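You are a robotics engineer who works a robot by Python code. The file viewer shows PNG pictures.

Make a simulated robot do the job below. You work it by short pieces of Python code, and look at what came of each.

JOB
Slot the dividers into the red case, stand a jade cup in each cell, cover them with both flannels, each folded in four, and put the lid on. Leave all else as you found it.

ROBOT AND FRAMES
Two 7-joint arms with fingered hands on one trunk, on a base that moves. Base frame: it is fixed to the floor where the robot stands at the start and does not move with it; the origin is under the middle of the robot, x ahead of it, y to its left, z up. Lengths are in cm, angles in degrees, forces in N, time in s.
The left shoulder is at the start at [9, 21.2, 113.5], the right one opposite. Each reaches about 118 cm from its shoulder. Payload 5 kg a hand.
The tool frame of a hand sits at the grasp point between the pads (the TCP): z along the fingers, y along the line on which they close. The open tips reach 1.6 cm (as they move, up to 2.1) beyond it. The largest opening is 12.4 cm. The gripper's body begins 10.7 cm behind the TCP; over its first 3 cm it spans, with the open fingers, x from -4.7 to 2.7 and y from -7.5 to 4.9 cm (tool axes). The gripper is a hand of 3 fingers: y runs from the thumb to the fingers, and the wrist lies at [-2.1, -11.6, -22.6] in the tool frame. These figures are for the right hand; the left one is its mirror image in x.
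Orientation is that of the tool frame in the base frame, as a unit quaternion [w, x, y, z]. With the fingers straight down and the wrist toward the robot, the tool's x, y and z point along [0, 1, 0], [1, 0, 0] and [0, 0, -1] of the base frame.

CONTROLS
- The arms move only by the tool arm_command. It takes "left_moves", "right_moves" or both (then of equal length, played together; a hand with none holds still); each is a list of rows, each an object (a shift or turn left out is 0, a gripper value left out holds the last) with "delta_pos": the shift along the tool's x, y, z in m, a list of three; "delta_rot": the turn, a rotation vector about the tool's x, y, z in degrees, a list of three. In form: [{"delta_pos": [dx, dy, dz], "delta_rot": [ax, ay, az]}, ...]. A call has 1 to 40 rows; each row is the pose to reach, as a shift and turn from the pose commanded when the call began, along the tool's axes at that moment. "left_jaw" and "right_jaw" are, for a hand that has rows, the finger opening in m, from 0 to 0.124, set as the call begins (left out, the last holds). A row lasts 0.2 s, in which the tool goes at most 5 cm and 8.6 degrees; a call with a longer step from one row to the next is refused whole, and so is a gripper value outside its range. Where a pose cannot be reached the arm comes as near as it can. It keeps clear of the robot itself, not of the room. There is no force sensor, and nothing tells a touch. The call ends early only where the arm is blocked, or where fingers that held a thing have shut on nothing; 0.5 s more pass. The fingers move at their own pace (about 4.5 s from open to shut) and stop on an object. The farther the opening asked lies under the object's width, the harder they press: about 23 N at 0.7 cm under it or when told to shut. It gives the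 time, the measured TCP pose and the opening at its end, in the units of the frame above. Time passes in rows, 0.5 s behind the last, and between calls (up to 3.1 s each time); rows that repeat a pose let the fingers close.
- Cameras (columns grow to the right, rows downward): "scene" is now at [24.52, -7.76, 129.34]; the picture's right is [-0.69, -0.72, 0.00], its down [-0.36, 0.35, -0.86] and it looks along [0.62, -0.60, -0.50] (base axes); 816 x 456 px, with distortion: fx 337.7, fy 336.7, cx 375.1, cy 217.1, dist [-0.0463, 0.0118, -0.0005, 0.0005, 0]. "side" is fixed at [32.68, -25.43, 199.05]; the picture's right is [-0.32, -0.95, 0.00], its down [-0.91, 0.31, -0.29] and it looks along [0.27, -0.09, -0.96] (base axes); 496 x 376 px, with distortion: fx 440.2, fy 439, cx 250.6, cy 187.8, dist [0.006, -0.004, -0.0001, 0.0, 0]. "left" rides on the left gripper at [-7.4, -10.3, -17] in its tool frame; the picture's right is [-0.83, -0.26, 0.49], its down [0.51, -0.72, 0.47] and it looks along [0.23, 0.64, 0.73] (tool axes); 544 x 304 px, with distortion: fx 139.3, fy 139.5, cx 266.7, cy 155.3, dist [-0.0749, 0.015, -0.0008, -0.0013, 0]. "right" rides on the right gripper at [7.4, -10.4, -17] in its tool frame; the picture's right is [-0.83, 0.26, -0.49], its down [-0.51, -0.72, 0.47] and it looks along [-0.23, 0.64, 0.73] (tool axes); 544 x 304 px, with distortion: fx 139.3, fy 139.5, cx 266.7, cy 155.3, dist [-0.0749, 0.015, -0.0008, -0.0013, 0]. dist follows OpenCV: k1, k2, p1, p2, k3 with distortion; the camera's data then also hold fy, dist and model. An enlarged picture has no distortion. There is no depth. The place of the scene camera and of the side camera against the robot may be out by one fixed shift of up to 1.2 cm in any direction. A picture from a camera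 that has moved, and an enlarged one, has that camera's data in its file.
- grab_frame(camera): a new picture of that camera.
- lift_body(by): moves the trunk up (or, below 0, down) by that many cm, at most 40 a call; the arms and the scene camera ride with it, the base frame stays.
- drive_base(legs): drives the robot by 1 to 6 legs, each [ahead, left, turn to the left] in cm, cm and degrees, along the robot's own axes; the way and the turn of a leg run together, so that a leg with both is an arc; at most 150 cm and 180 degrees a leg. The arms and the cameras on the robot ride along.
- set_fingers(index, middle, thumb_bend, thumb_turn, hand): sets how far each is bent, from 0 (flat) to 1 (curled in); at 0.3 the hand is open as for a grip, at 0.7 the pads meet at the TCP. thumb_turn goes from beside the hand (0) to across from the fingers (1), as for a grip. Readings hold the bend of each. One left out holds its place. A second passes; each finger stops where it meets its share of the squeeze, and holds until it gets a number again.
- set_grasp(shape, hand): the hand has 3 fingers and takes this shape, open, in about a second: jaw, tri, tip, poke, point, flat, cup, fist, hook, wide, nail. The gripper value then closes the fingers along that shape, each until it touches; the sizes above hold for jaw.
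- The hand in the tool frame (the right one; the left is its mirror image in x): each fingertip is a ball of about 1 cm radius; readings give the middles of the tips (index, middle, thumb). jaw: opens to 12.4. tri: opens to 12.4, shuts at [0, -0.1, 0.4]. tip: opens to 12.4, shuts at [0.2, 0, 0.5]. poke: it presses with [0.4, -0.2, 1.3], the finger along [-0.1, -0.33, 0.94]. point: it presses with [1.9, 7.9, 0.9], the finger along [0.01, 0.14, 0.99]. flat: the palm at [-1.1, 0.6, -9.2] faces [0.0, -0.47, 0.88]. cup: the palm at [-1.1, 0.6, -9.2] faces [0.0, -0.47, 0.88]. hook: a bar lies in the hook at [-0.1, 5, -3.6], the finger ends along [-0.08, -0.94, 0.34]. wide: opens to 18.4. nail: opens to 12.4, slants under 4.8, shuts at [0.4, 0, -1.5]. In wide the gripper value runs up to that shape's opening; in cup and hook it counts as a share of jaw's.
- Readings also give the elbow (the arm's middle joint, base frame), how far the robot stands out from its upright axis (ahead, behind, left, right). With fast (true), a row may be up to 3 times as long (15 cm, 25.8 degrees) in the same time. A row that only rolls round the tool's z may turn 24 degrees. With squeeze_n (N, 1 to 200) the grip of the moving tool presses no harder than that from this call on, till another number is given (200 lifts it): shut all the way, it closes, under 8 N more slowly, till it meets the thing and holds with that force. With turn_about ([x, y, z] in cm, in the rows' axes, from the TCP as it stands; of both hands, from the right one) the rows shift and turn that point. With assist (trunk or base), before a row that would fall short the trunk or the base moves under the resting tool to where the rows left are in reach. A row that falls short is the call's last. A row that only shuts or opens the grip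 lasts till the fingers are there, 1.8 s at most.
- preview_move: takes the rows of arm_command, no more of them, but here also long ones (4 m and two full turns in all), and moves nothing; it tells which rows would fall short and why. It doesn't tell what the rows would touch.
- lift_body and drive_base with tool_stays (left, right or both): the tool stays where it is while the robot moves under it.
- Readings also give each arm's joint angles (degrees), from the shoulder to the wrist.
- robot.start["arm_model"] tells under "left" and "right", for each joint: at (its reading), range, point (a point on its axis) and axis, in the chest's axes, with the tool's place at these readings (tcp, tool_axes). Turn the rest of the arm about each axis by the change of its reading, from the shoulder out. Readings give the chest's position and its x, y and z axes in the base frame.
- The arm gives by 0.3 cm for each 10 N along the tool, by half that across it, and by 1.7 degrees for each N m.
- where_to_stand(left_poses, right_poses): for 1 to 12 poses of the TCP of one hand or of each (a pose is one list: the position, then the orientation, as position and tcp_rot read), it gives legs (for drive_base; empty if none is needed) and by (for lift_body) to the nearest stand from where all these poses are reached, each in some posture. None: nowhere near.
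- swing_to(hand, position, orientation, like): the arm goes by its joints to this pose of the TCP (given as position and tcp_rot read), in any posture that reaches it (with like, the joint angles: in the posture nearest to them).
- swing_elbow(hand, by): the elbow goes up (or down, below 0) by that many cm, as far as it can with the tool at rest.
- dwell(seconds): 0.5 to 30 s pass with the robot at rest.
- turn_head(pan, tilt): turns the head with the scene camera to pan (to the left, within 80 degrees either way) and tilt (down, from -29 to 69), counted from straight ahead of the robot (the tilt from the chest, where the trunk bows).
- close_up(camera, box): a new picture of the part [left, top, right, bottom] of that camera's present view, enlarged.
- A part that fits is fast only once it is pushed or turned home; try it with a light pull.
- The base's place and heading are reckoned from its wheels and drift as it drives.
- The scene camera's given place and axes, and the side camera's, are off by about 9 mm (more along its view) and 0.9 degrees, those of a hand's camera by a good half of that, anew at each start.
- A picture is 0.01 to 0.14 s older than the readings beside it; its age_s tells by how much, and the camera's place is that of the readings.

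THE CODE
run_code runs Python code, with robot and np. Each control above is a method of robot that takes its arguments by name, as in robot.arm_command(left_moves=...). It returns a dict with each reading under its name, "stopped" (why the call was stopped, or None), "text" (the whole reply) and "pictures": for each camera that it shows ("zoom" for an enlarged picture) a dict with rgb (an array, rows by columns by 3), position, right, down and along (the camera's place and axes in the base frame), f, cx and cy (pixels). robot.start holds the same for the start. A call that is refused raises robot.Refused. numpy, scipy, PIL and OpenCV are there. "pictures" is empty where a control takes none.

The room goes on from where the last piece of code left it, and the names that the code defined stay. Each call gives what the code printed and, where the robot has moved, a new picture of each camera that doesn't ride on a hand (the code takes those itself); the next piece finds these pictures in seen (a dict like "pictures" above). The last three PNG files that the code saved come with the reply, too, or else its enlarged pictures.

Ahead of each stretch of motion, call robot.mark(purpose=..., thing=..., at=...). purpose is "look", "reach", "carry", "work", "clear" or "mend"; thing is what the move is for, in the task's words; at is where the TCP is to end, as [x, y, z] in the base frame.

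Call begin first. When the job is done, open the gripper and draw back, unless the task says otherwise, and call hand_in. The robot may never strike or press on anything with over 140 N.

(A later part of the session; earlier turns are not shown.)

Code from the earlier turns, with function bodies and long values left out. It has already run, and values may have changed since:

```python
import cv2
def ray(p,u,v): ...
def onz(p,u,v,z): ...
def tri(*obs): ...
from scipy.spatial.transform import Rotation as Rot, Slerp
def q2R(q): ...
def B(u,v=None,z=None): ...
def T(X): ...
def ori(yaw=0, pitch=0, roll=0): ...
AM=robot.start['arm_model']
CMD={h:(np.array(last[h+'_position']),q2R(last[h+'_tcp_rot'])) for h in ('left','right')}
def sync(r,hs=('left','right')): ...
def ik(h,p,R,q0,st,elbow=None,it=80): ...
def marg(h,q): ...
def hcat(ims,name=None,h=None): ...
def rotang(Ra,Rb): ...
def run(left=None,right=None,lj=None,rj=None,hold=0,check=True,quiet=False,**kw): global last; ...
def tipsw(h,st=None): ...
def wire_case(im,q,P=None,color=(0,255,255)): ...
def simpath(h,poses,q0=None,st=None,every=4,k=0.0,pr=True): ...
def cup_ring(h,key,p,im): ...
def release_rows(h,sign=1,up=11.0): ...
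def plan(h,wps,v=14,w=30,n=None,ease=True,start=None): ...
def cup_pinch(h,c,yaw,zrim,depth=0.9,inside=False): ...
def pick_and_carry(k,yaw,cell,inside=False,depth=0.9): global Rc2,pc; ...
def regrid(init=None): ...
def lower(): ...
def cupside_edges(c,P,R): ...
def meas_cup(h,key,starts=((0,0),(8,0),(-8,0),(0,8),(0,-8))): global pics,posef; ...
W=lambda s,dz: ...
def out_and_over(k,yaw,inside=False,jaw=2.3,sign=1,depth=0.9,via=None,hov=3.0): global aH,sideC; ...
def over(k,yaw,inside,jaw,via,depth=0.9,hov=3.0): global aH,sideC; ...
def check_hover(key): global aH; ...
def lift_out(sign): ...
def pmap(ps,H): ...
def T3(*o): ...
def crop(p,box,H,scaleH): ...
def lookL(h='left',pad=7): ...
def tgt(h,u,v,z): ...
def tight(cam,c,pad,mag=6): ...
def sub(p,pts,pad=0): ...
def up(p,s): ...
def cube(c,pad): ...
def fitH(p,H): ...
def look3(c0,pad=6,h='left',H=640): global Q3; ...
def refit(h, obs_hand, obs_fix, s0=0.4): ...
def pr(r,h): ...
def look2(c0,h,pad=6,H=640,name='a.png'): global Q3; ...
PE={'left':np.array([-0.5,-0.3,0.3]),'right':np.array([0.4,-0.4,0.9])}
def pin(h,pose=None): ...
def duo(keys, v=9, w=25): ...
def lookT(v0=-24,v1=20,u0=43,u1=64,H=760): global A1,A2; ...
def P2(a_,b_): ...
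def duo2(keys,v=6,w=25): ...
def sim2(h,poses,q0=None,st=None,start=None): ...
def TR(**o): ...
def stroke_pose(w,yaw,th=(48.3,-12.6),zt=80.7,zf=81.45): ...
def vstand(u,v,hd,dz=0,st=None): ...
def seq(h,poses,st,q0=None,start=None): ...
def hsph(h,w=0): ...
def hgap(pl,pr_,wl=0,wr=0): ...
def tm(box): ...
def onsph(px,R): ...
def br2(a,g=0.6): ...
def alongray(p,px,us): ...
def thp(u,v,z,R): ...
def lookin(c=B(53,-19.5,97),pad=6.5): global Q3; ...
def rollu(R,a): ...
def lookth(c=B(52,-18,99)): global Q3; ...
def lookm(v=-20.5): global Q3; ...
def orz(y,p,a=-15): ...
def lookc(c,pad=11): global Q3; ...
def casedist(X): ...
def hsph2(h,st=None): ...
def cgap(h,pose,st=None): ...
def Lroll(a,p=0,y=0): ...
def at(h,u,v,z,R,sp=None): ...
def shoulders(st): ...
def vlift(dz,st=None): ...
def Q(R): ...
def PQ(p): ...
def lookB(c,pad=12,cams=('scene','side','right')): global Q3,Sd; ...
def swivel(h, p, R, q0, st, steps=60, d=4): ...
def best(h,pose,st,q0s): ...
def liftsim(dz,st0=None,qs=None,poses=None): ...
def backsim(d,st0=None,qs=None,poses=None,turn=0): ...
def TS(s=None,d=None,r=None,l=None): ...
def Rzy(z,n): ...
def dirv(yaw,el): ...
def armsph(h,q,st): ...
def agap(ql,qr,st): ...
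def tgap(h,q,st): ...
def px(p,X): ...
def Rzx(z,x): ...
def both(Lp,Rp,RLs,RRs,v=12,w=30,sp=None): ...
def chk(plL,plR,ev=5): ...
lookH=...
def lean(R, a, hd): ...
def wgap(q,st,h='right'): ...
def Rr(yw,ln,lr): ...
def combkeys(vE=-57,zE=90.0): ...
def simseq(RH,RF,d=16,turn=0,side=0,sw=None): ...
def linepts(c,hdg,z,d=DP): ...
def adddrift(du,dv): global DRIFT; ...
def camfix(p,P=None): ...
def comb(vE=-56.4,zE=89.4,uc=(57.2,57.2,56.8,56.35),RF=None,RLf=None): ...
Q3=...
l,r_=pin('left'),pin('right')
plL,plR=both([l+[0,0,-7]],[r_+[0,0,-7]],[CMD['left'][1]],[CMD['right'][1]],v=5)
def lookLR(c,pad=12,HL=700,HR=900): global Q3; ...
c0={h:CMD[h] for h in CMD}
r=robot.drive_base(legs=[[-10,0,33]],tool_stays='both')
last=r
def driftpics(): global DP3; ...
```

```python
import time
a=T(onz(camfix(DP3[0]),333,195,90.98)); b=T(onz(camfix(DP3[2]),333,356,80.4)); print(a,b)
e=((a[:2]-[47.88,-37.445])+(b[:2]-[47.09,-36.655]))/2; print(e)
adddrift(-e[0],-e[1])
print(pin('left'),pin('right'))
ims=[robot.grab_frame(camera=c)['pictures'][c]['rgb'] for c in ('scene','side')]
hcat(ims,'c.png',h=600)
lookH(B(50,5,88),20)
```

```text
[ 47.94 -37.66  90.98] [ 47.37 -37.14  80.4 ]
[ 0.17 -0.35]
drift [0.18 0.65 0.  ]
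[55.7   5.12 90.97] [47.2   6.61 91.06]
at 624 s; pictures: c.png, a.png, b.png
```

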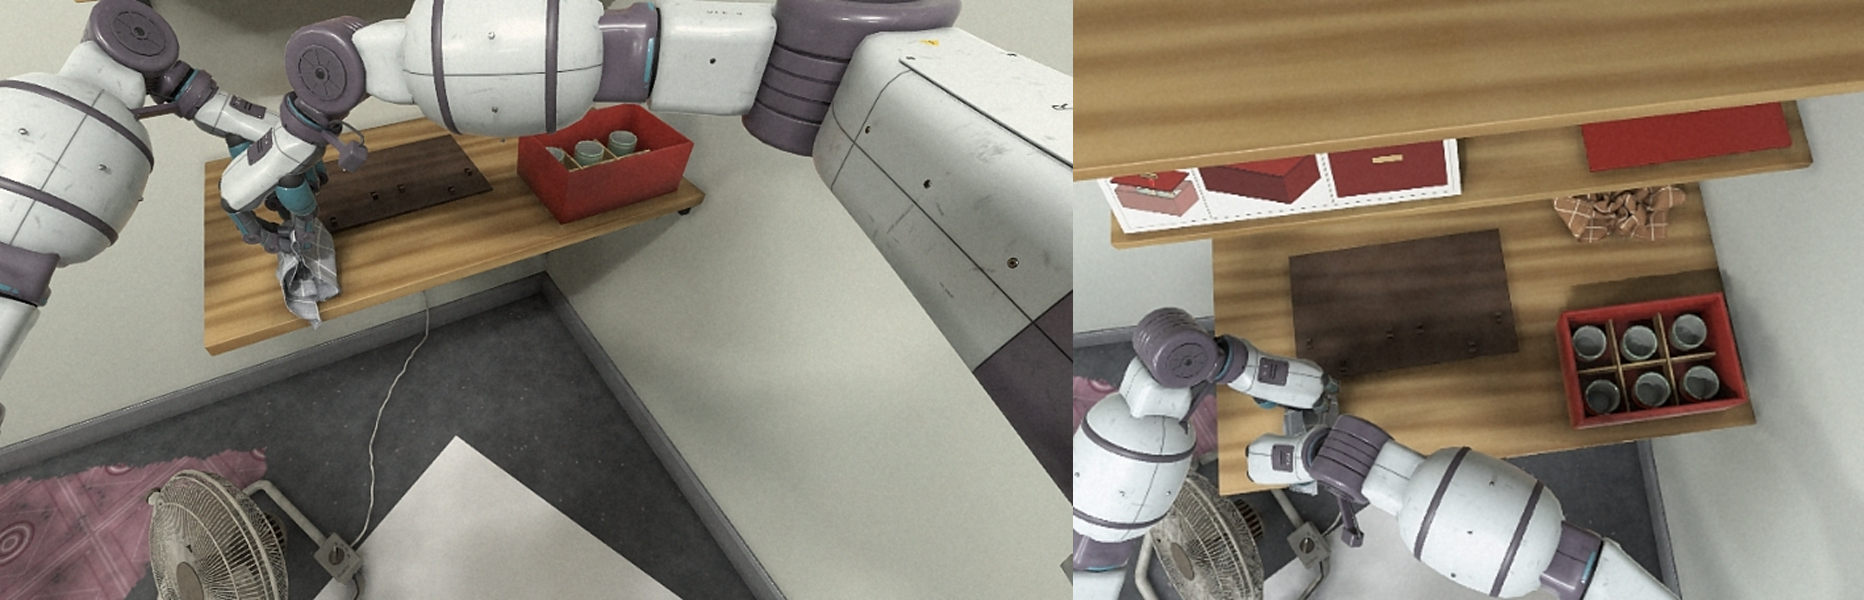

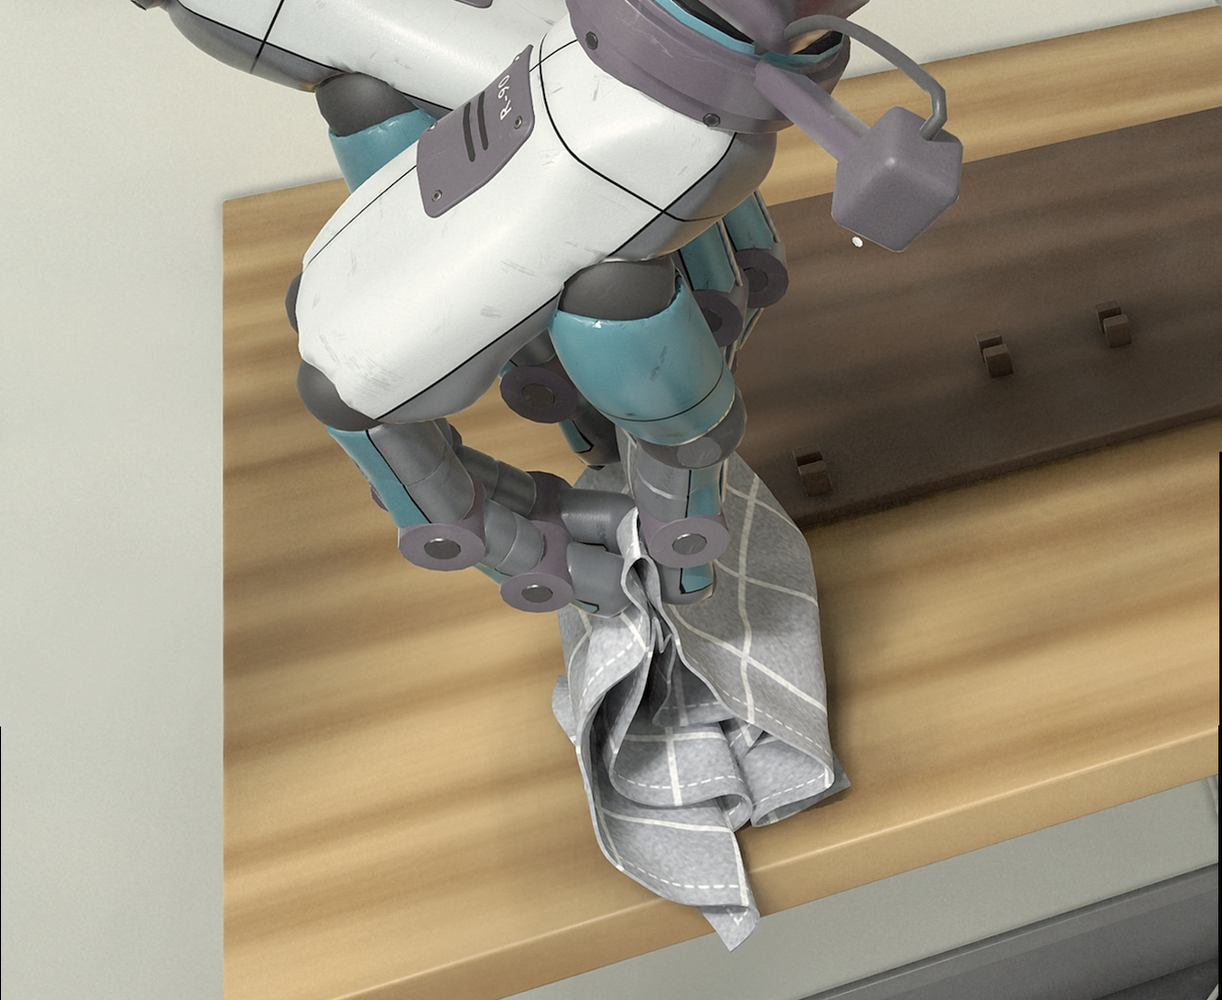

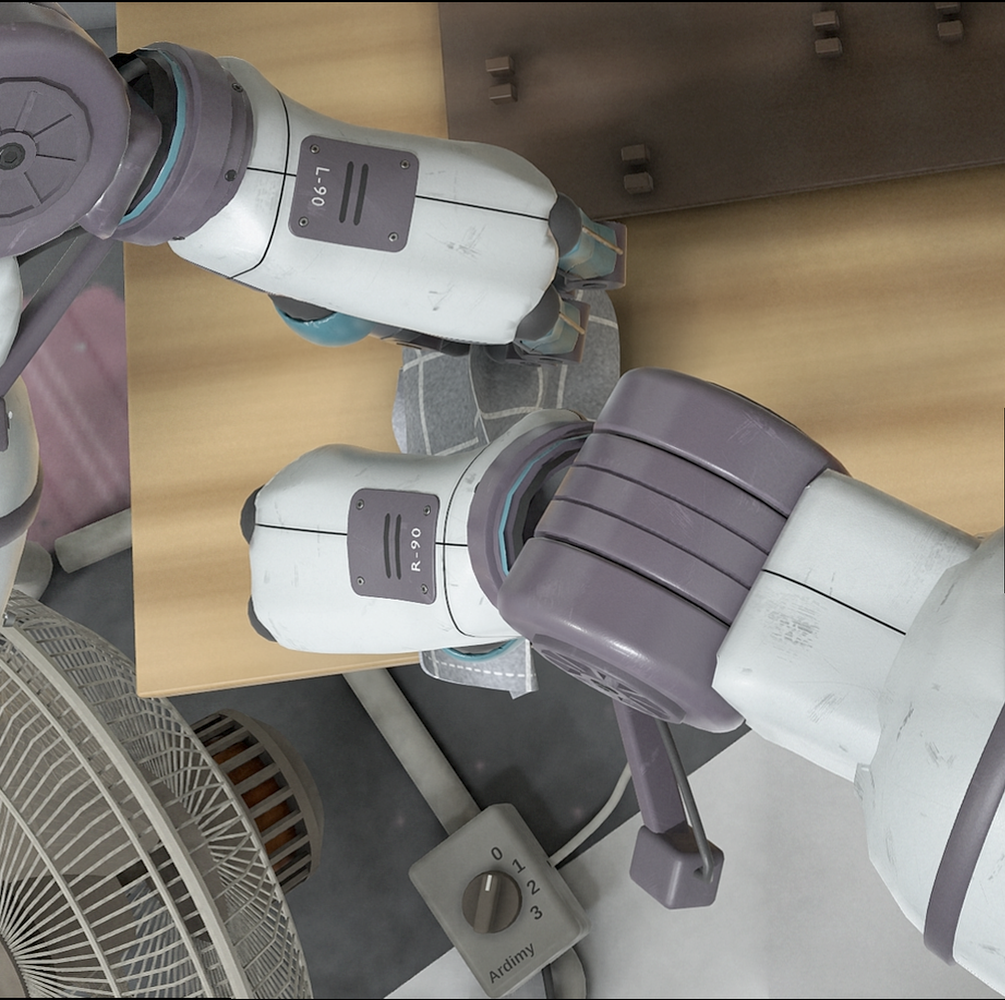

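```python
plL,plR=both([(53.5,2.5,103)],[(45,4,103)],[CMD['left'][1]],[CMD['right'][1]],v=12)
chk(plL,plR)
```

```text
   4 [55.  2. 99.] [ 96  22 -38  73  86 -99 -49] m 16 e 0.0 elb [ 27.  36. 102.] wr [ 60.  14. 122.]
   7 [ 54.   2. 103.] [  98   21  -37   74   86 -101  -46] m 14 e 0.0 elb [ 28.  35. 104.] wr [ 59.  13. 125.]
   4 [ 46.   4. 100.] [125  31 -91  97 102 -52 -28] m 45 e 0.0 elb [ 16. -43. 122.] wr [ 43.  -8. 122.]
   7 [ 46.   3. 104.] [127  32 -90  98 104 -55 -28] m 43 e 0.0 elb [ 16. -44. 123.] wr [ 42.  -8. 126.]
n 8 dist [8.6, 8.6, 8.6, 8.6]
agap (3.8, (10, 10)) tab 10.0 9.6 case (33.0, 17, 57.0)
every row is in reach
left fingertips at the last pose, as now bent (base frame): [[51.9, -9.9, 103.1], [54.3, -10.5, 103.4], [53.0, -8.2, 102.8]]
right fingertips at the last pose, as now bent (base frame): [[44.7, -5.7, 103.6], [46.6, -6.8, 104.1], [44.7, -7
at 624 s; pictures: scene, side
```

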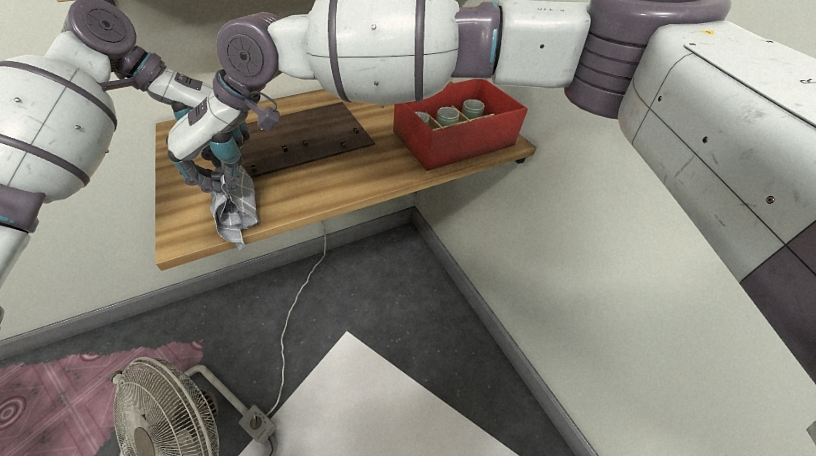

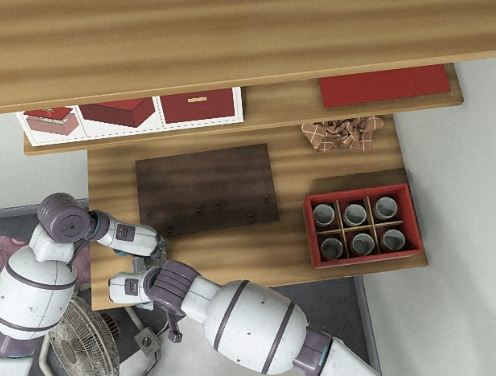

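```python
RA=orz(-75,72,-90)
S=Slerp([0,1],Rot.from_matrix([CMD['left'][1],RA])); SR=Slerp([0,1],Rot.from_matrix([CMD['right'][1],ori(12,22)]))
plL,plR=both([(57,7,95),(55,15,100),(44,17,100)],[(47,5.5,93),(46,-2,105),(45,-7,115)],[S(0.02).as_matrix(),S(.35).as_matrix(),RA],[SR(0).as_matrix(),SR(.4).as_matrix(),SR(1).as_matrix()],v=14,w=35)
chk(plL,plR,4)
print(T(RA.T).round(2))
```

```text
3 [57.  7. 96.] [ 93  24 -35  68  87 -97 -51] m 18 e 0.0 elb [ 26.  38. 101.] wr [ 63.  20. 117.]
   7 [ 56.  13. 100.] [ 85  31 -24  76  94 -89 -31] m 26 e 0.0 elb [22. 45. 97.] wr [ 60.  32. 116.]
   11 [ 54.  15. 100.] [ 72  36 -15  88  94 -75  -8] m 40 e 0.0 elb [15. 49. 92.] wr [ 53.  38. 112.]
   15 [ 51.  16. 100.] [ 57  39  -7 104  86 -58  20] m 40 e 0.0 elb [ 6. 53. 87.] wr [ 43.  39. 108.]
   19 [ 46.  17. 100.] [ 42  38   0 121  62 -50  59] m 23 e 0.0 elb [-2. 54. 82.] wr [ 32.  37. 105.]
   22 [ 44.  17. 100.] [ 38  33   3 127  51 -53  72] m 17 e 0.0 elb [-5. 51. 80.] wr [ 28.  35. 105.]
   3 [47.  4. 95.] [122  31 -93  96  98 -47 -26] m 48 e 0.0 elb [ 16. -43. 119.] wr [ 43.  -8. 117.]
   7 [ 47.  -2. 103.] [128  40 -93 106  88 -44  -2] m 38 e 0.0 elb [ 11. -49. 124.] wr [ 38. -14. 124.]
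   11 [ 46.  -5. 109.] [132  45 -93 111  77 -45  21] m 33 e 0.0 elb [  8. -52. 126.] wr [ 34. -16. 128.]
   15 [ 46.  -7. 113.] [135  47 -91 116  66 -50  40] m 28 e 0.0 elb [  6. -53. 127.] wr [ 31. -16. 131.]
   19 [ 46.  -8. 115.] [136  48 -90 119  57 -59  58] m 25 e 0.0 elb [  6. -53. 128.] wr [ 28. -15. 132.]
   22 [ 46.  -8. 116.] [136  48 -89 120  53 -62  65] m 24 e 0.0 elb [  6. -53. 128.] wr [ 27. -14. 132.]
n 23 dist [8.8, 10.2, 11.8, 15.6, 19.4, 21.5, 23.4, 25.1, 26.6, 27.7, 28.2, 28.3]
agap (3.8, (10, 10)) tab 9.8 9.6 case (32.9, 17, 57.0)
every row is in reach
left fingertips at the last pose, as now bent (base frame): [[47.5, 6.8, 100.6], [47.1, 7.9, 98.4], [45.5, 6.6, 100.1]]
right fingertips at the last pose, as now bent (base frame): [[43.1, -16.9, 115.9], [42.8, -19.1, 116.0], [41.6, -17.5
[[-0.08  0.3  -0.95]
 [ 0.97  0.26  0.  ]
 [ 0.25 -0.92 -0.31]]
at 624 s; pictures: scene, side
```

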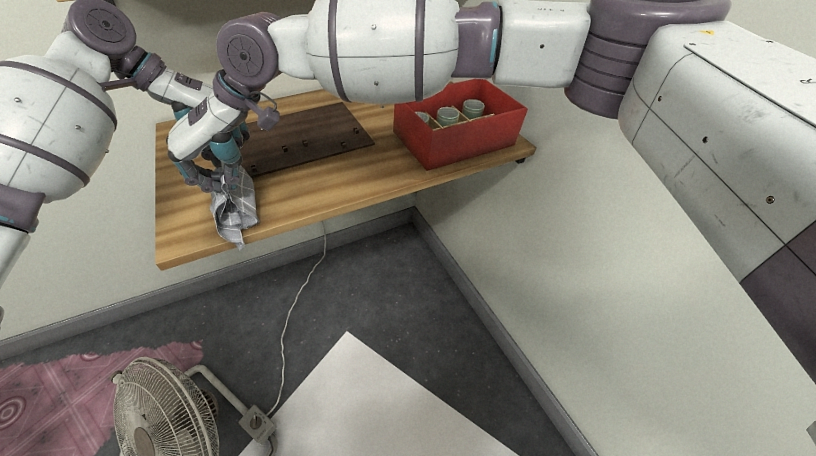

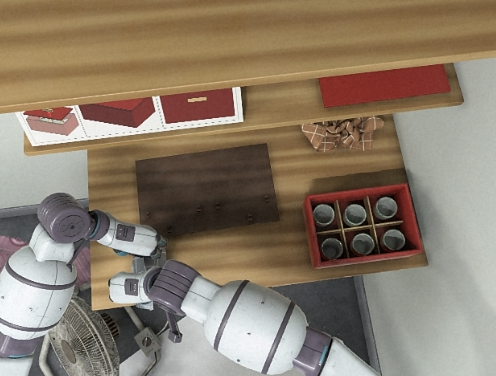

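```python
qr=np.array(last['right_joint angles'],float)
for pose in (CMD['right'],at('right',46,-2,115,ori(12,22))):
    S_=swivel('right',pose[0],pose[1],ik('right',*pose,qr,last)[0],last)
    S_.sort(key=lambda s:s[1][3][2])
    for q,P in S_[::4]: print(q.round(0).astype(int),round(marg('right',q)),T(P[3]).round(0),wgap(q,last))
    print()
print(np.array(AM['right']['range']).round(0).tolist())
```

```text
[  71  -11  -12   94   35 -110  -56] 5 [ 11. -10.  85.] 47.8
[  70  -15   -8   94   30 -112  -59] 3 [11. -7. 85.] 48.6
[  70  -19   -5   94   25 -114  -63] 1 [10. -5. 86.] 49.4
[  75    1  -25   94   50 -100  -45] 15 [ 13. -20.  87.] 41.3
[ 79   8 -33  94  58 -94 -40] 21 [ 13. -25.  89.] 35.9
[ 84  14 -42  94  65 -86 -36] 29 [ 14. -30.  92.] 31.1
[ 89  19 -51  94  71 -79 -33] 36 [ 15. -34.  97.] 27.1
[ 96  23 -61  94  78 -71 -31] 44 [ 16. -37. 101.] 24.0
[103  26 -71  94  84 -64 -29] 49 [ 17. -39. 106.] 21.9
[110  28 -81  94  90 -56 -29] 50 [ 17. -41. 111.] 20.6
[118  28 -91  94  97 -49 -29] 50 [ 18. -41. 116.] 20.3
[ 125   27 -101   94  104  -42  -31] 45 [ 18. -41. 121.] 20.7
[ 132   26 -111   94  112  -36  -34] 36 [ 18. -39. 126.] 21.9
[ 137   23 -119   94  122  -31  -39] 28 [ 18. -38. 130.] 23.6
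[ 142   21 -126   94  132  -26  -46] 21 [ 18. -36. 133.] 25.6
[ 145   18 -131   94  144  -23  -54] 16 [ 18. -34. 136.] 27.5
[ 148   15 -136   94  156  -21  -63] 8 [ 18. -32. 138.] 29.4

[  79  -12  -10  118    4 -108   -2] 7 [ 15. -11.  90.] 47.6
[  78  -16   -7  118    0 -108   -6] 7 [15. -7. 90.] 48.6
[  77  -20   -4  118   -4 -108  -11] 3 [14. -4. 91.] 49.6
[  82    3  -20  118   17 -105   15] 10 [ 16. -22.  92.] 38.9
[  86   11  -26  118   24 -102   24] 13 [ 16. -29.  94.] 32.5
[ 90  19 -33 118  31 -98  32] 17 [ 16. -35.  98.] 26.7
[ 96  25 -41 118  36 -93  40] 22 [ 15. -40. 102.] 21.7
[102  31 -50 118  41 -87  47] 26 [ 14. -44. 108.] 17.7
[110  36 -59 118  44 -81  53] 26 [ 13. -46. 113.] 14.8
[119  39 -70 118  47 -76  59] 26 [ 12. -48. 118.] 13.0
[127  41 -80 118  50 -70  64] 26 [ 11. -49. 124.] 12.0
[136  41 -91 118  52 -64  69] 26 [ 10. -49. 129.] 11.9
[ 145   41 -101  118   53  -58   74] 25 [  8. -49. 134.] 12.5
[ 154   39 -112  118   54  -52   80] 16 [  7. -47. 139.] 13.9
[ 162   35 -121  118   54  -46   86] 8 [  5. -45. 144.] 16.3
[ 170   31 -131  118   53  -39   93] 0 [  3. -42. 149.] 19.5

[[-66.0, 170.0], [-23.0, 147.0], [-147.0, 147.0], [2.0, 144.0], [-164.0, 164.0], [-115.0, 115.0], [-172.0, 172.0]]
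at 624 s; pictures: none, as the robot has not moved
```

```python
plL,plR=both([(57,6.5,94.5),(55.5,16,100),(45,21,100)],[(47.1,6.2,92),(46.5,1,104),(46,-3,115)],[S(0.02).as_matrix(),S(.35).as_matrix(),RA],[SR(0).as_matrix(),SR(.4).as_matrix(),SR(1).as_matrix()],sp=[5,14,14],w=35)
plL=[CMD['left']]*2+plL; plR=[CMD['right']]*2+plR
chk(plL,plR,8)
robot.mark(purpose='mend',thing='grey flannel',at=list(plR[-1][0]))
r=run(left=plL,right=plR,lj=3.6)
lookB(B(46,2,103),15,cams=('scene','side','left'))
```

```text
7 [57.  6. 95.] [ 93  23 -36  68  86 -97 -53] m 18 e 0.0 elb [ 26.  37. 101.] wr [ 63.  18. 116.]
   15 [ 55.  17. 100.] [ 73  36 -14  86  96 -77 -11] m 38 e 0.0 elb [15. 50. 92.] wr [ 54.  39. 112.]
   23 [ 47.  21. 100.] [ 41  41   2 118  70 -48  54] m 26 e 0.0 elb [-3. 56. 84.] wr [ 33.  41. 105.]
   26 [ 45.  21. 100.] [ 36  38   6 124  58 -50  69] m 20 e 0.0 elb [-6. 54. 82.] wr [ 29.  39. 105.]
   7 [48.  5. 93.] [120  29 -94  95  97 -47 -27] m 49 e 0.0 elb [ 17. -42. 118.] wr [ 44.  -6. 115.]
   15 [ 47.  -1. 108.] [132  41 -93 110  74 -45  24] m 34 e 0.0 elb [ 10. -49. 126.] wr [ 35. -12. 127.]
   23 [ 47.  -4. 115.] [135  43 -90 118  55 -60  61] m 26 e 0.0 elb [  9. -50. 128.] wr [ 29. -11. 132.]
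   26 [ 47.  -4. 116.] [135  42 -89 119  52 -64  68] m 25 e 0.0 elb [  9. -50. 128.] wr [ 28. -10. 132.]
n 27 dist [8.6, 8.7, 9.4, 10.1, 10.5, 12.9, 17.1, 19.6, 21.9, 24.1, 26.0, 27.4, 28.2, 28.3]
agap (3.8, (10, 10)) tab 9.6 9.2 case (32.9, 17, 57.1)
every row is in reach
left fingertips at the last pose, as now bent (base frame): [[49.3, 10.5, 100.6], [48.9, 11.6, 98.4], [47.3, 10.3, 100.1]]
right fingertips at the last pose, as now bent (base frame): [[45.0, -13.2, 115.9], [44.6, -15.4, 116.0], [43.4, -1
t 630.0 None
left T [45.37 20.8  99.76] err [-0.05  0.03  0.02] 0.3 open 3.68 q [ 36  36   6 124  58 -51  68] elb [-6. 53. 81.]
  tips [[-0.89, 2.78, 0.59], [1.48, 2.78, 0.55], [-0.02, -2.91, 0.35]] [0.58, 0.58, 0.58, 1.0]
right T [ 46.46  -4.29 115.66] err [-0.11  0.02  0.04] 0.1 open 0.57 q [134  42 -88 119  52 -65  67] elb [  9. -50. 128.]
  tips [[0.75, 0.42, -0.12], [-1.49, 0.12, -0.3], [-0.01, -1.52, 0.43]] [0.73, 0.74, 0.7, 1.0]
at 631 s; pictures: scene, side, a.png, b.png, c.png
```

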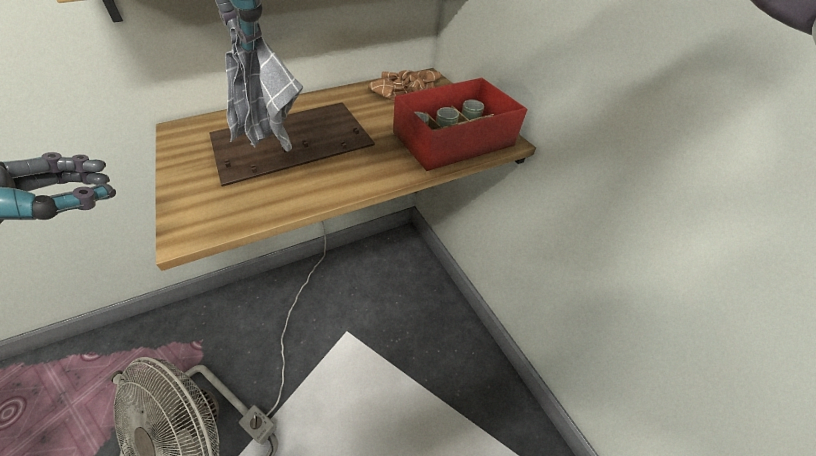

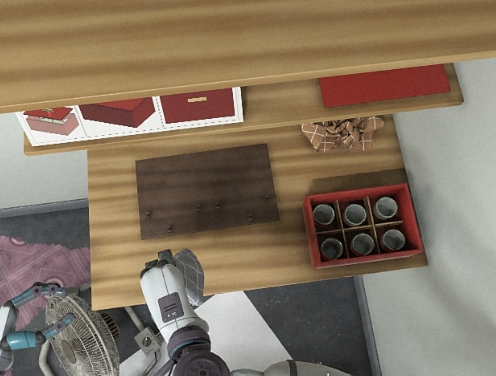

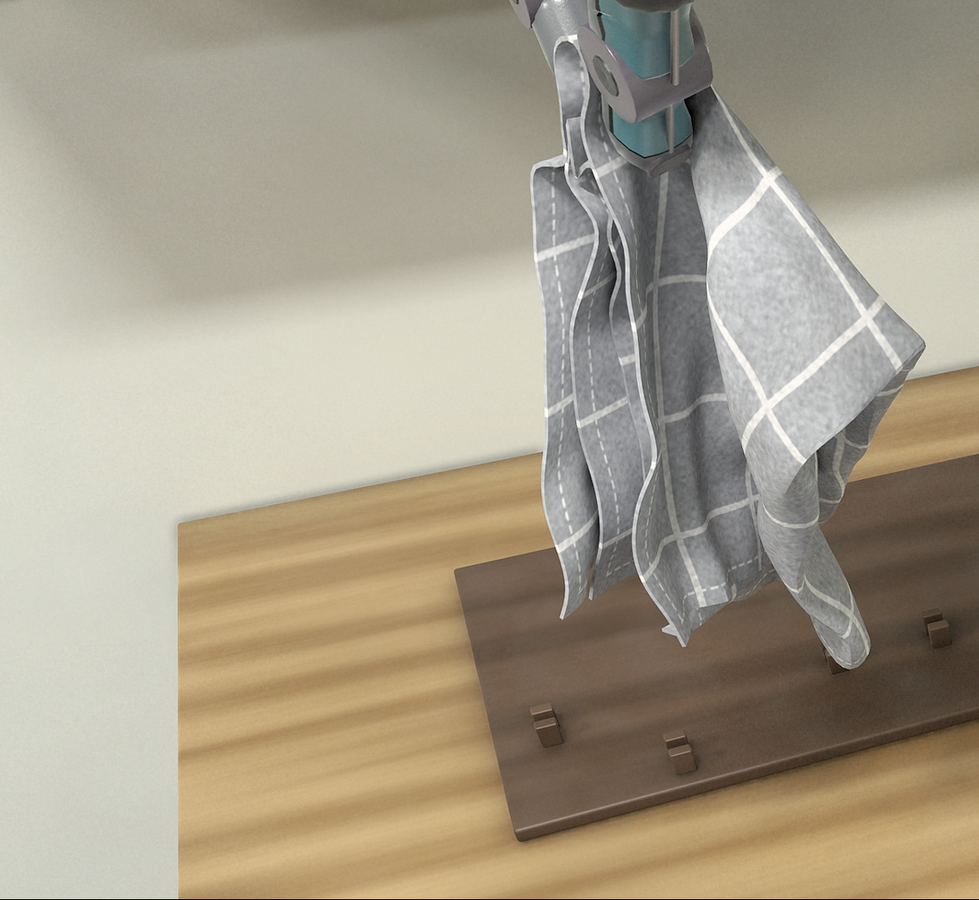

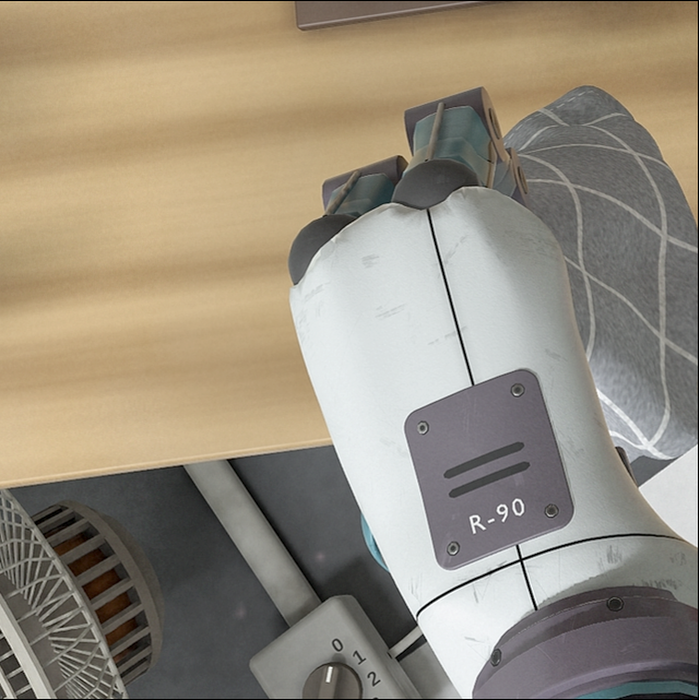

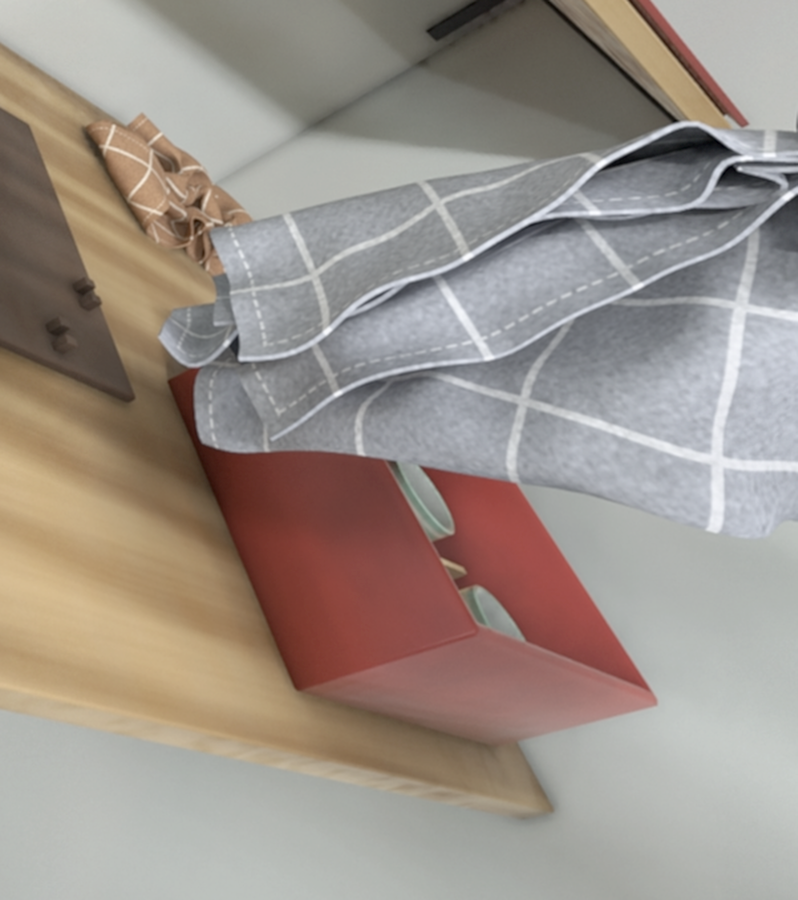

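```python
print(TS(s=(563,618),l=(239,361)),TS(s=(684,646),l=(272,440)))
c=B(*TS(s=(563,618),l=(239,361))[0])+B(-1,-2,2.5)
Q3=[fitH(tight('scene',c,6),1000),fitH(tight('left',c,6),1000),None]
hcat([br2(Q3[0]['rgb'],.8)],'a.png');hcat([br2(Q3[1]['rgb'],.9)],'b.png')
print(T(Q3[0]['position']),T(Q3[1]['position']))
```

```text
(array([ 45.9,   2.3, 100.5]), [0.12, 0.12]) (array([44.9, -0.9, 99.1]), [0.12, 0.12])
[ -4.64   0.3  131.63] [ 31.82  31.59 111.98]
at 631 s; pictures: a.png, b.png
```

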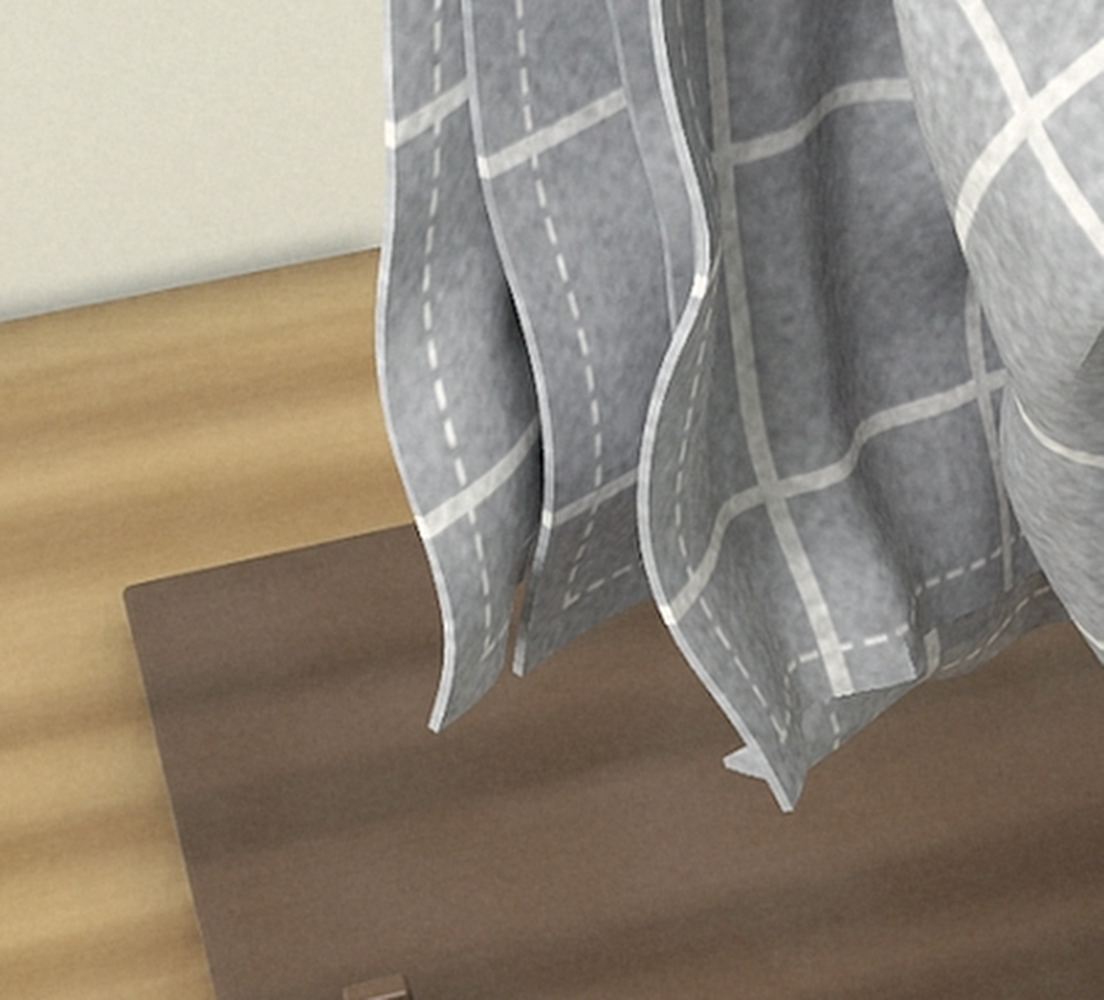

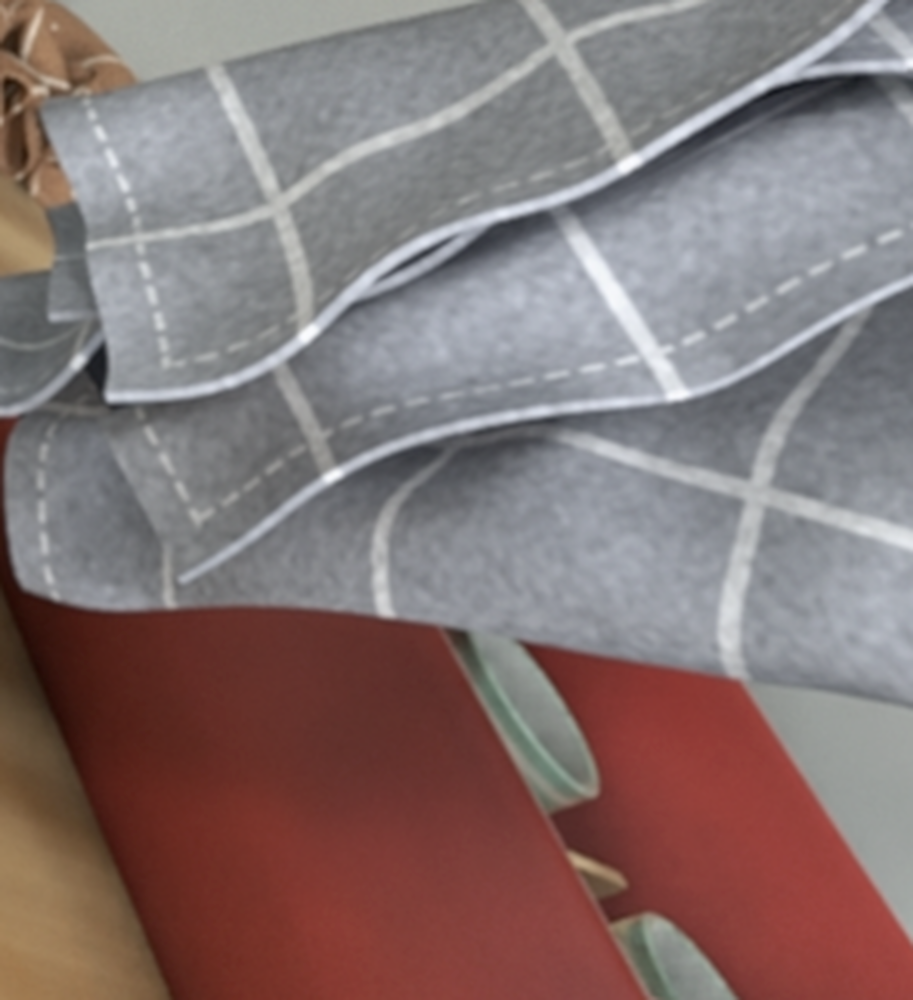

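```python
for nm,s,l in (('A',(433,729),(108,398)),('A hemcorner',(487,652),(166,364)),('A line1 edge',(423,528),(310,334)),('A line2 edge',(390,135),(628,163)),('B',(787,810),(183,581)),('B hem',(783,737),(198,519)),('B l1',(671,616),(332,476)),('B l2',(701,286),(679,396))):
    print(nm,TR(s=s,l=l))
# points on A layer seen only from left: intersect with guessed plane later
for p in ((278,206),(88,245),(557,40)):
    o,w=ray(camfix(Q3[1]),*p); o,w=T(o),T(w); print(p,[(o+w*(v-o[1])/w[1]).round(1) for v in (2,1,0,-1)])
for p in ((518,672),(547,520),(485,170)):
    print(p,alongray(camfix(Q3[0]),p,(44,45,46,47)))
```

```text
A (array([ 45.9,   2.4, 100.5]), [0.1, 0.1])
A hemcorner (array([ 46.3,   1.6, 101.1]), [0.06, 0.06])
A line1 edge (array([ 45.8,   1.8, 103. ]), [0.08, 0.08])
A line2 edge (array([ 46.4,   0.8, 107. ]), [0.05, 0.05])
B (array([44.9, -0.9, 99.1]), [0.11, 0.11])
B hem (array([45.6, -1.1, 99.6]), [0.1, 0.1])
B l1 (array([ 45.1,  -0.3, 101.7]), [0.09, 0.09])
B l2 (array([ 44.8,  -1.6, 105.5]), [0.07, 0.07])
(278, 206) [array([ 47.2,   2. , 103.4]), array([ 47.7,   1. , 103.2]), array([ 48.2,   0. , 102.9]), array([ 48.6,  -1. , 102.6])]
(88, 245) [array([ 47.9,   2. , 101. ]), array([ 48.4,   1. , 100.6]), array([ 48.9,   0. , 100.3]), array([ 49.4,  -1. , 100. ])]
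(557, 40) [array([ 47.4,   2. , 107.3]), array([ 47.9,   1. , 107.1]), array([ 48.4,   0. , 107. ]), array([ 48.9,  -1. , 106.9])]
(518, 672) [array([ 44. ,   1.3, 102.3]), array([ 45. ,   1.3, 101.7]), array([ 46. ,   1.3, 101. ]), array([ 47. ,   1.4, 100.4])]
(547, 520) [array([ 44. ,   0.5, 103.9]), array([ 45. ,   0.6, 103.3]), array([ 46. ,   0.6, 102.7]), array([ 47. ,   0.6, 102.2])]
(485, 170) [array([ 44. ,   0.1, 107.6]), array([ 45. ,   0.1, 107.1]), array([ 46. ,   0. , 106.6]), array([ 47. ,   0. , 106.2])]
at 631 s; pictures: none, as the robot has not moved
```

```python
print('Ap',TR(s=(518,672),l=(50,320)),'Bp',TR(s=(725,762),l=(50,320)))
def epi(ps,pxy,pl,us):
    return [(u,px(pl,B(*x)).tolist()) for u,x in zip(us,alongray(camfix(ps),pxy,us))]
print(epi(Q3[0],(518,672),Q3[1],(45,46,47,48,49)))
print(epi(Q3[0],(725,762),Q3[1],(45,46,47,48,49)),alongray(camfix(Q3[0]),(725,762),(46,47,48)))
QS,QL=Q3[0],Q3[1]
c=B(46.5,0,101)
p=fitH(tight('right',c,7),900); hcat([br2(p['rgb'],.7)],'c.png'); QR=p
print([px(p,B(*x)) for x in ((45.9,2.4,100.5),(44.9,-.9,99.1))],T(p['position']))
p2=fitH(tight('left',B(47,-1,100),4),900); hcat([br2(p2['rgb'],.8)],'b.png'); QL2=p2
p3=fitH(tight('scene',B(46,-4,111),8),1000); hcat([br2(p3['rgb'],.8)],'a.png')
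```

```text
Ap (array([47.6,  1.4, 99.9]), [0.12, 0.12]) Bp (array([48.2, -0.5, 98.6]), [0.56, 0.56])
[(45, [275.0, 446.0]), (46, [185.0, 393.0]), (47, [104.0, 338.0]), (48, [32.0, 289.0]), (49, [-35.0, 244.0])]
[(45, [223.0, 534.0]), (46, [145.0, 478.0]), (47, [71.0, 430.0]), (48, [4.0, 380.0]), (49, [-64.0, 337.0])] [array([46. , -0.4, 99.4]), array([47. , -0.5, 98.7]), array([48. , -0.5, 98.1])]
[array([299., 316.]), array([412., 559.])] [ 29.47  -0.46 127.55]
at 631 s; pictures: c.png, b.png, a.png
```

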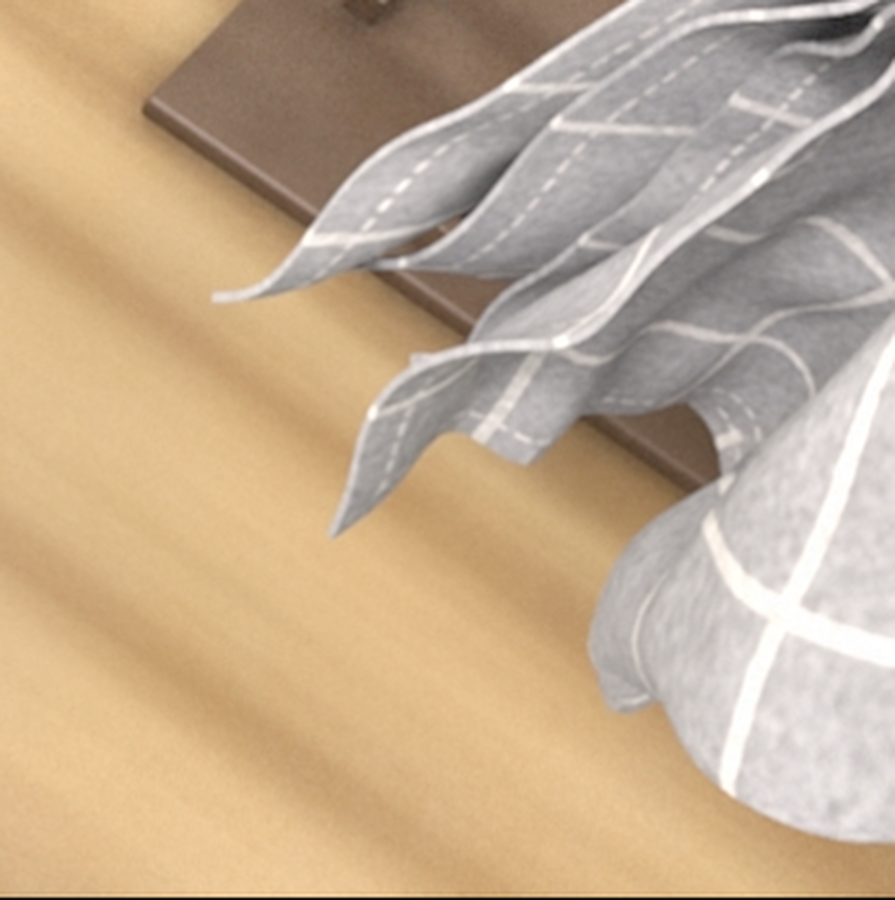

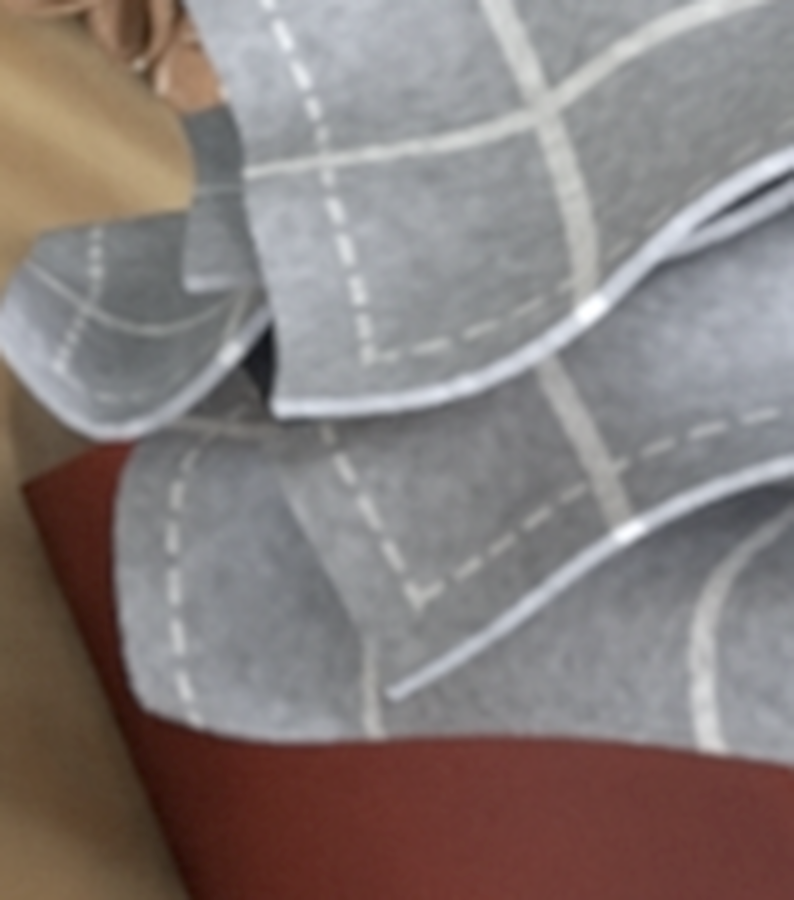

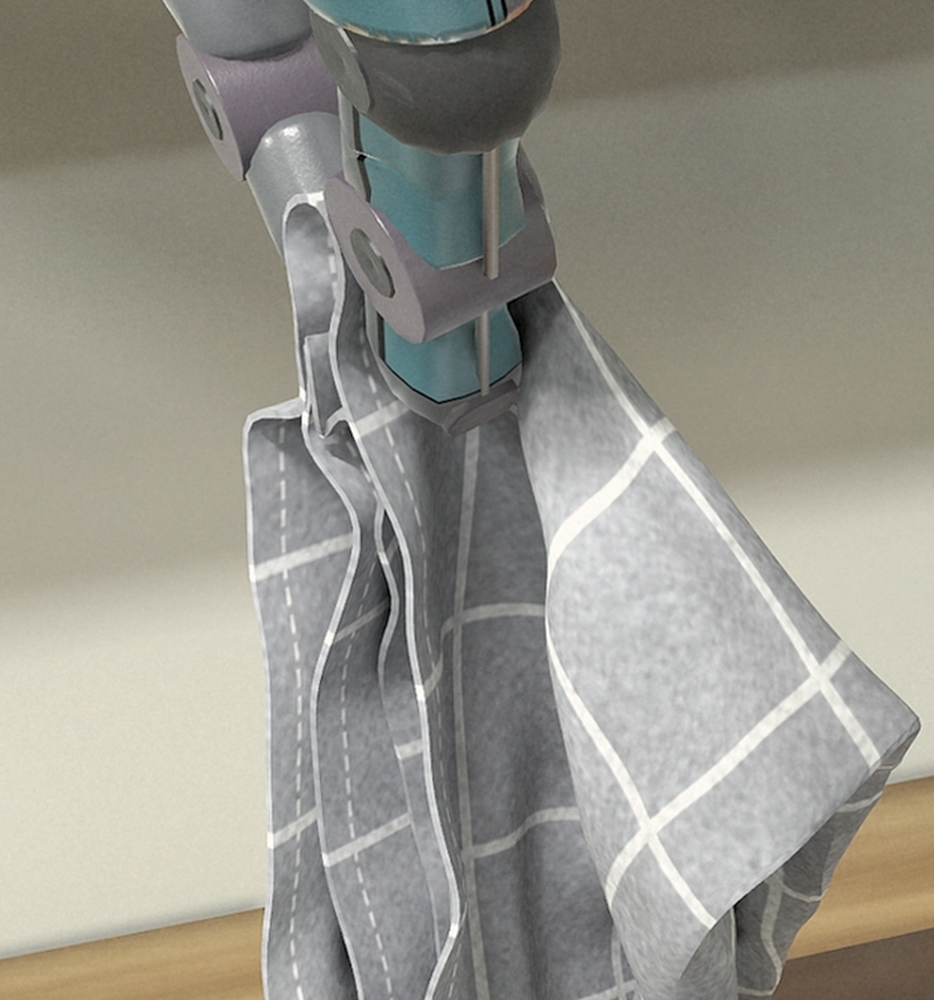

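```python
def t3(*o):
    X,e=tri(*[(camfix(p),*xy) for p,xy in o]); return T(X).round(1),e
print('A',t3((QS,(433,729)),(QL,(108,398)),(QR,(213,298))),t3((QL,(108,398)),(QR,(213,298))),t3((QS,(433,729)),(QR,(213,298))))
print('B',t3((QS,(787,810)),(QL,(183,581)),(QR,(333,535))))
print('Al1',t3((QS,(423,528)),(QL,(310,334)),(QR,(307,240))))
print('Al2',t3((QS,(390,135)),(QL,(628,163)),(QR,(515,85))))
d=np.array([82,21])
print('Ap l1',t3((QS,(547,520)),(QR,np.array((403,263))+d)),'Ap l2',t3((QS,(485,170)),(QR,np.array((556,123))+d)))
print('Bp c',t3((QS,(725,762)),(QR,np.array((413,357))+d)),px(QL2,B(*t3((QS,(725,762)),(QR,np.array((413,357))+d))[0])))
print('Bp l3',t3((p3,(400,750)),(QR,np.array((735,100))+d)))
o,w=ray(camfix(QL2),230,353); o,w=T(o),T(w)
for v in (0,-1,-2,-3,-4): X=o+w*(v-o[1])/w[1]; print(X.round(1),px(QR,B(*X))-d,px(QS,B(*X)))
for yw in (-27,-37,-50):
    R_=orz(yw,75,-90); t=dirv(yw,-15); G=np.array([48,-.8,103])
    pl=plan('left',[at('left',*(G-9*t),R_),at('left',*G,R_)])
    o_=simpath('left',pl,every=50); print(yw,agap(o_[-1][0],np.array(last['right_joint angles'],float),last))
```

```text
A (array([ 45.5,   2.9, 100.7]), [0.6, 0.11, 0.56]) (array([ 45.3,   3.5, 100.8]), [0.08, 0.08]) (array([ 44.9,   2.9, 101.3]), [0.54, 0.54])
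B (array([44.6, -0.3, 99.3]), [0.58, 0.07, 0.55])
Al1 (array([ 45.4,   2.3, 103.1]), [0.6, 0.12, 0.57])
Al2 (array([ 46. ,   1.4, 107. ]), [0.59, 0.09, 0.56])
Ap l1 (array([ 46.6,   0.6, 102.4]), [0.02, 0.02]) Ap l2 (array([ 46.8,   0.1, 106.3]), [0.06, 0.06])
Bp c (array([48.8, -0.5, 97.6]), [0.06, 0.06]) [ 35. 326.]
Bp l3 (array([ 47.7,  -1.6, 107.5]), [0.07, 0.07])
[47.6  0.  99.4] [387. 340.] [659. 695.]
[48. -1. 99.] [446. 366.] [748. 681.]
[48.5 -2.  98.7] [503. 391.] [835. 667.]
[49.  -3.  98.3] [558. 415.] [919. 654.]
[49.4 -4.  97.9] [610. 438.] [1001.  641.]
   13 [ 48.  -1. 103.] [ 46  -8 -25 123 -46 -74 108] m 15 e 0.0 elb [-3. 16. 74.] wr [ 23.  -1. 107.]
-27 (7.1, (8, 20))
   12 [ 48.  -1. 103.] [ 47  -4 -22 126 -32 -71 103] m 18 e 0.0 elb [-2. 20. 74.] wr [ 23.   3. 107.]
-37 (8.1, (8, 19))
   11 [ 48.  -1. 103.] [ 47   3 -18 127 -12 -67  96] m 17 e 0.0 elb [-0. 25. 74.] wr [ 25.   9. 107.]
-50 (8.6, (19, 18))
at 631 s; pictures: none, as the robot has not moved
```

```python
PE['left']=np.array([-0.45,-0.25,0.2])
RA=orz(-60,75,-90); tA=T(RA[:,2]); G=np.array([46.15,2.6,102.0])
pl=plan('left',[at('left',*(G-9*tA),RA),at('left',*(G-3.6*tA),RA,8)],v=14)
simpath('left',pl,every=50)
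robot.mark(purpose='mend',thing='grey flannel corner',at=list(at('left',*G,RA)[0]))
r=run(left=pl,lj=3.0)
c=B(*G)
Q3=[fitH(tight('scene',c,6),800),fitH(tight('left',c,5),900),fitH(tight('right',c,6),900)]
def marks(p,pts,g=.8):
    im=br2(p['rgb'],g).copy()
    for X in pts:
        q=px(p,X); cv2.circle(im,(int(q[0]),int(q[1])),5,(255,0,0),-1)
    return im
tp=list(tipsw('left'))
for p,n in zip(Q3,'abc'): hcat([marks(p,tp+[c])],n+'.png')
```

```text
10 [ 45.   5. 103.] [ 43  13 -10 133  11 -64  89] m 11 e 0.0 elb [-2. 35. 74.] wr [ 23.  19. 106.]
t 633.0 None
left T [ 44.6    5.44 102.53] err [-0.02  0.04  0.02] 0.3 open 2.91 q [ 43  13  -9 133  12 -64  89] elb [-3. 34. 74.]
  tips [[-0.91, 2.42, 0.48], [1.57, 2.54, 0.5], [0.01, -2.64, 0.37]] [0.6, 0.6, 0.6, 1.0]
at 633 s; pictures: scene, side, a.png, b.png, c.png
```

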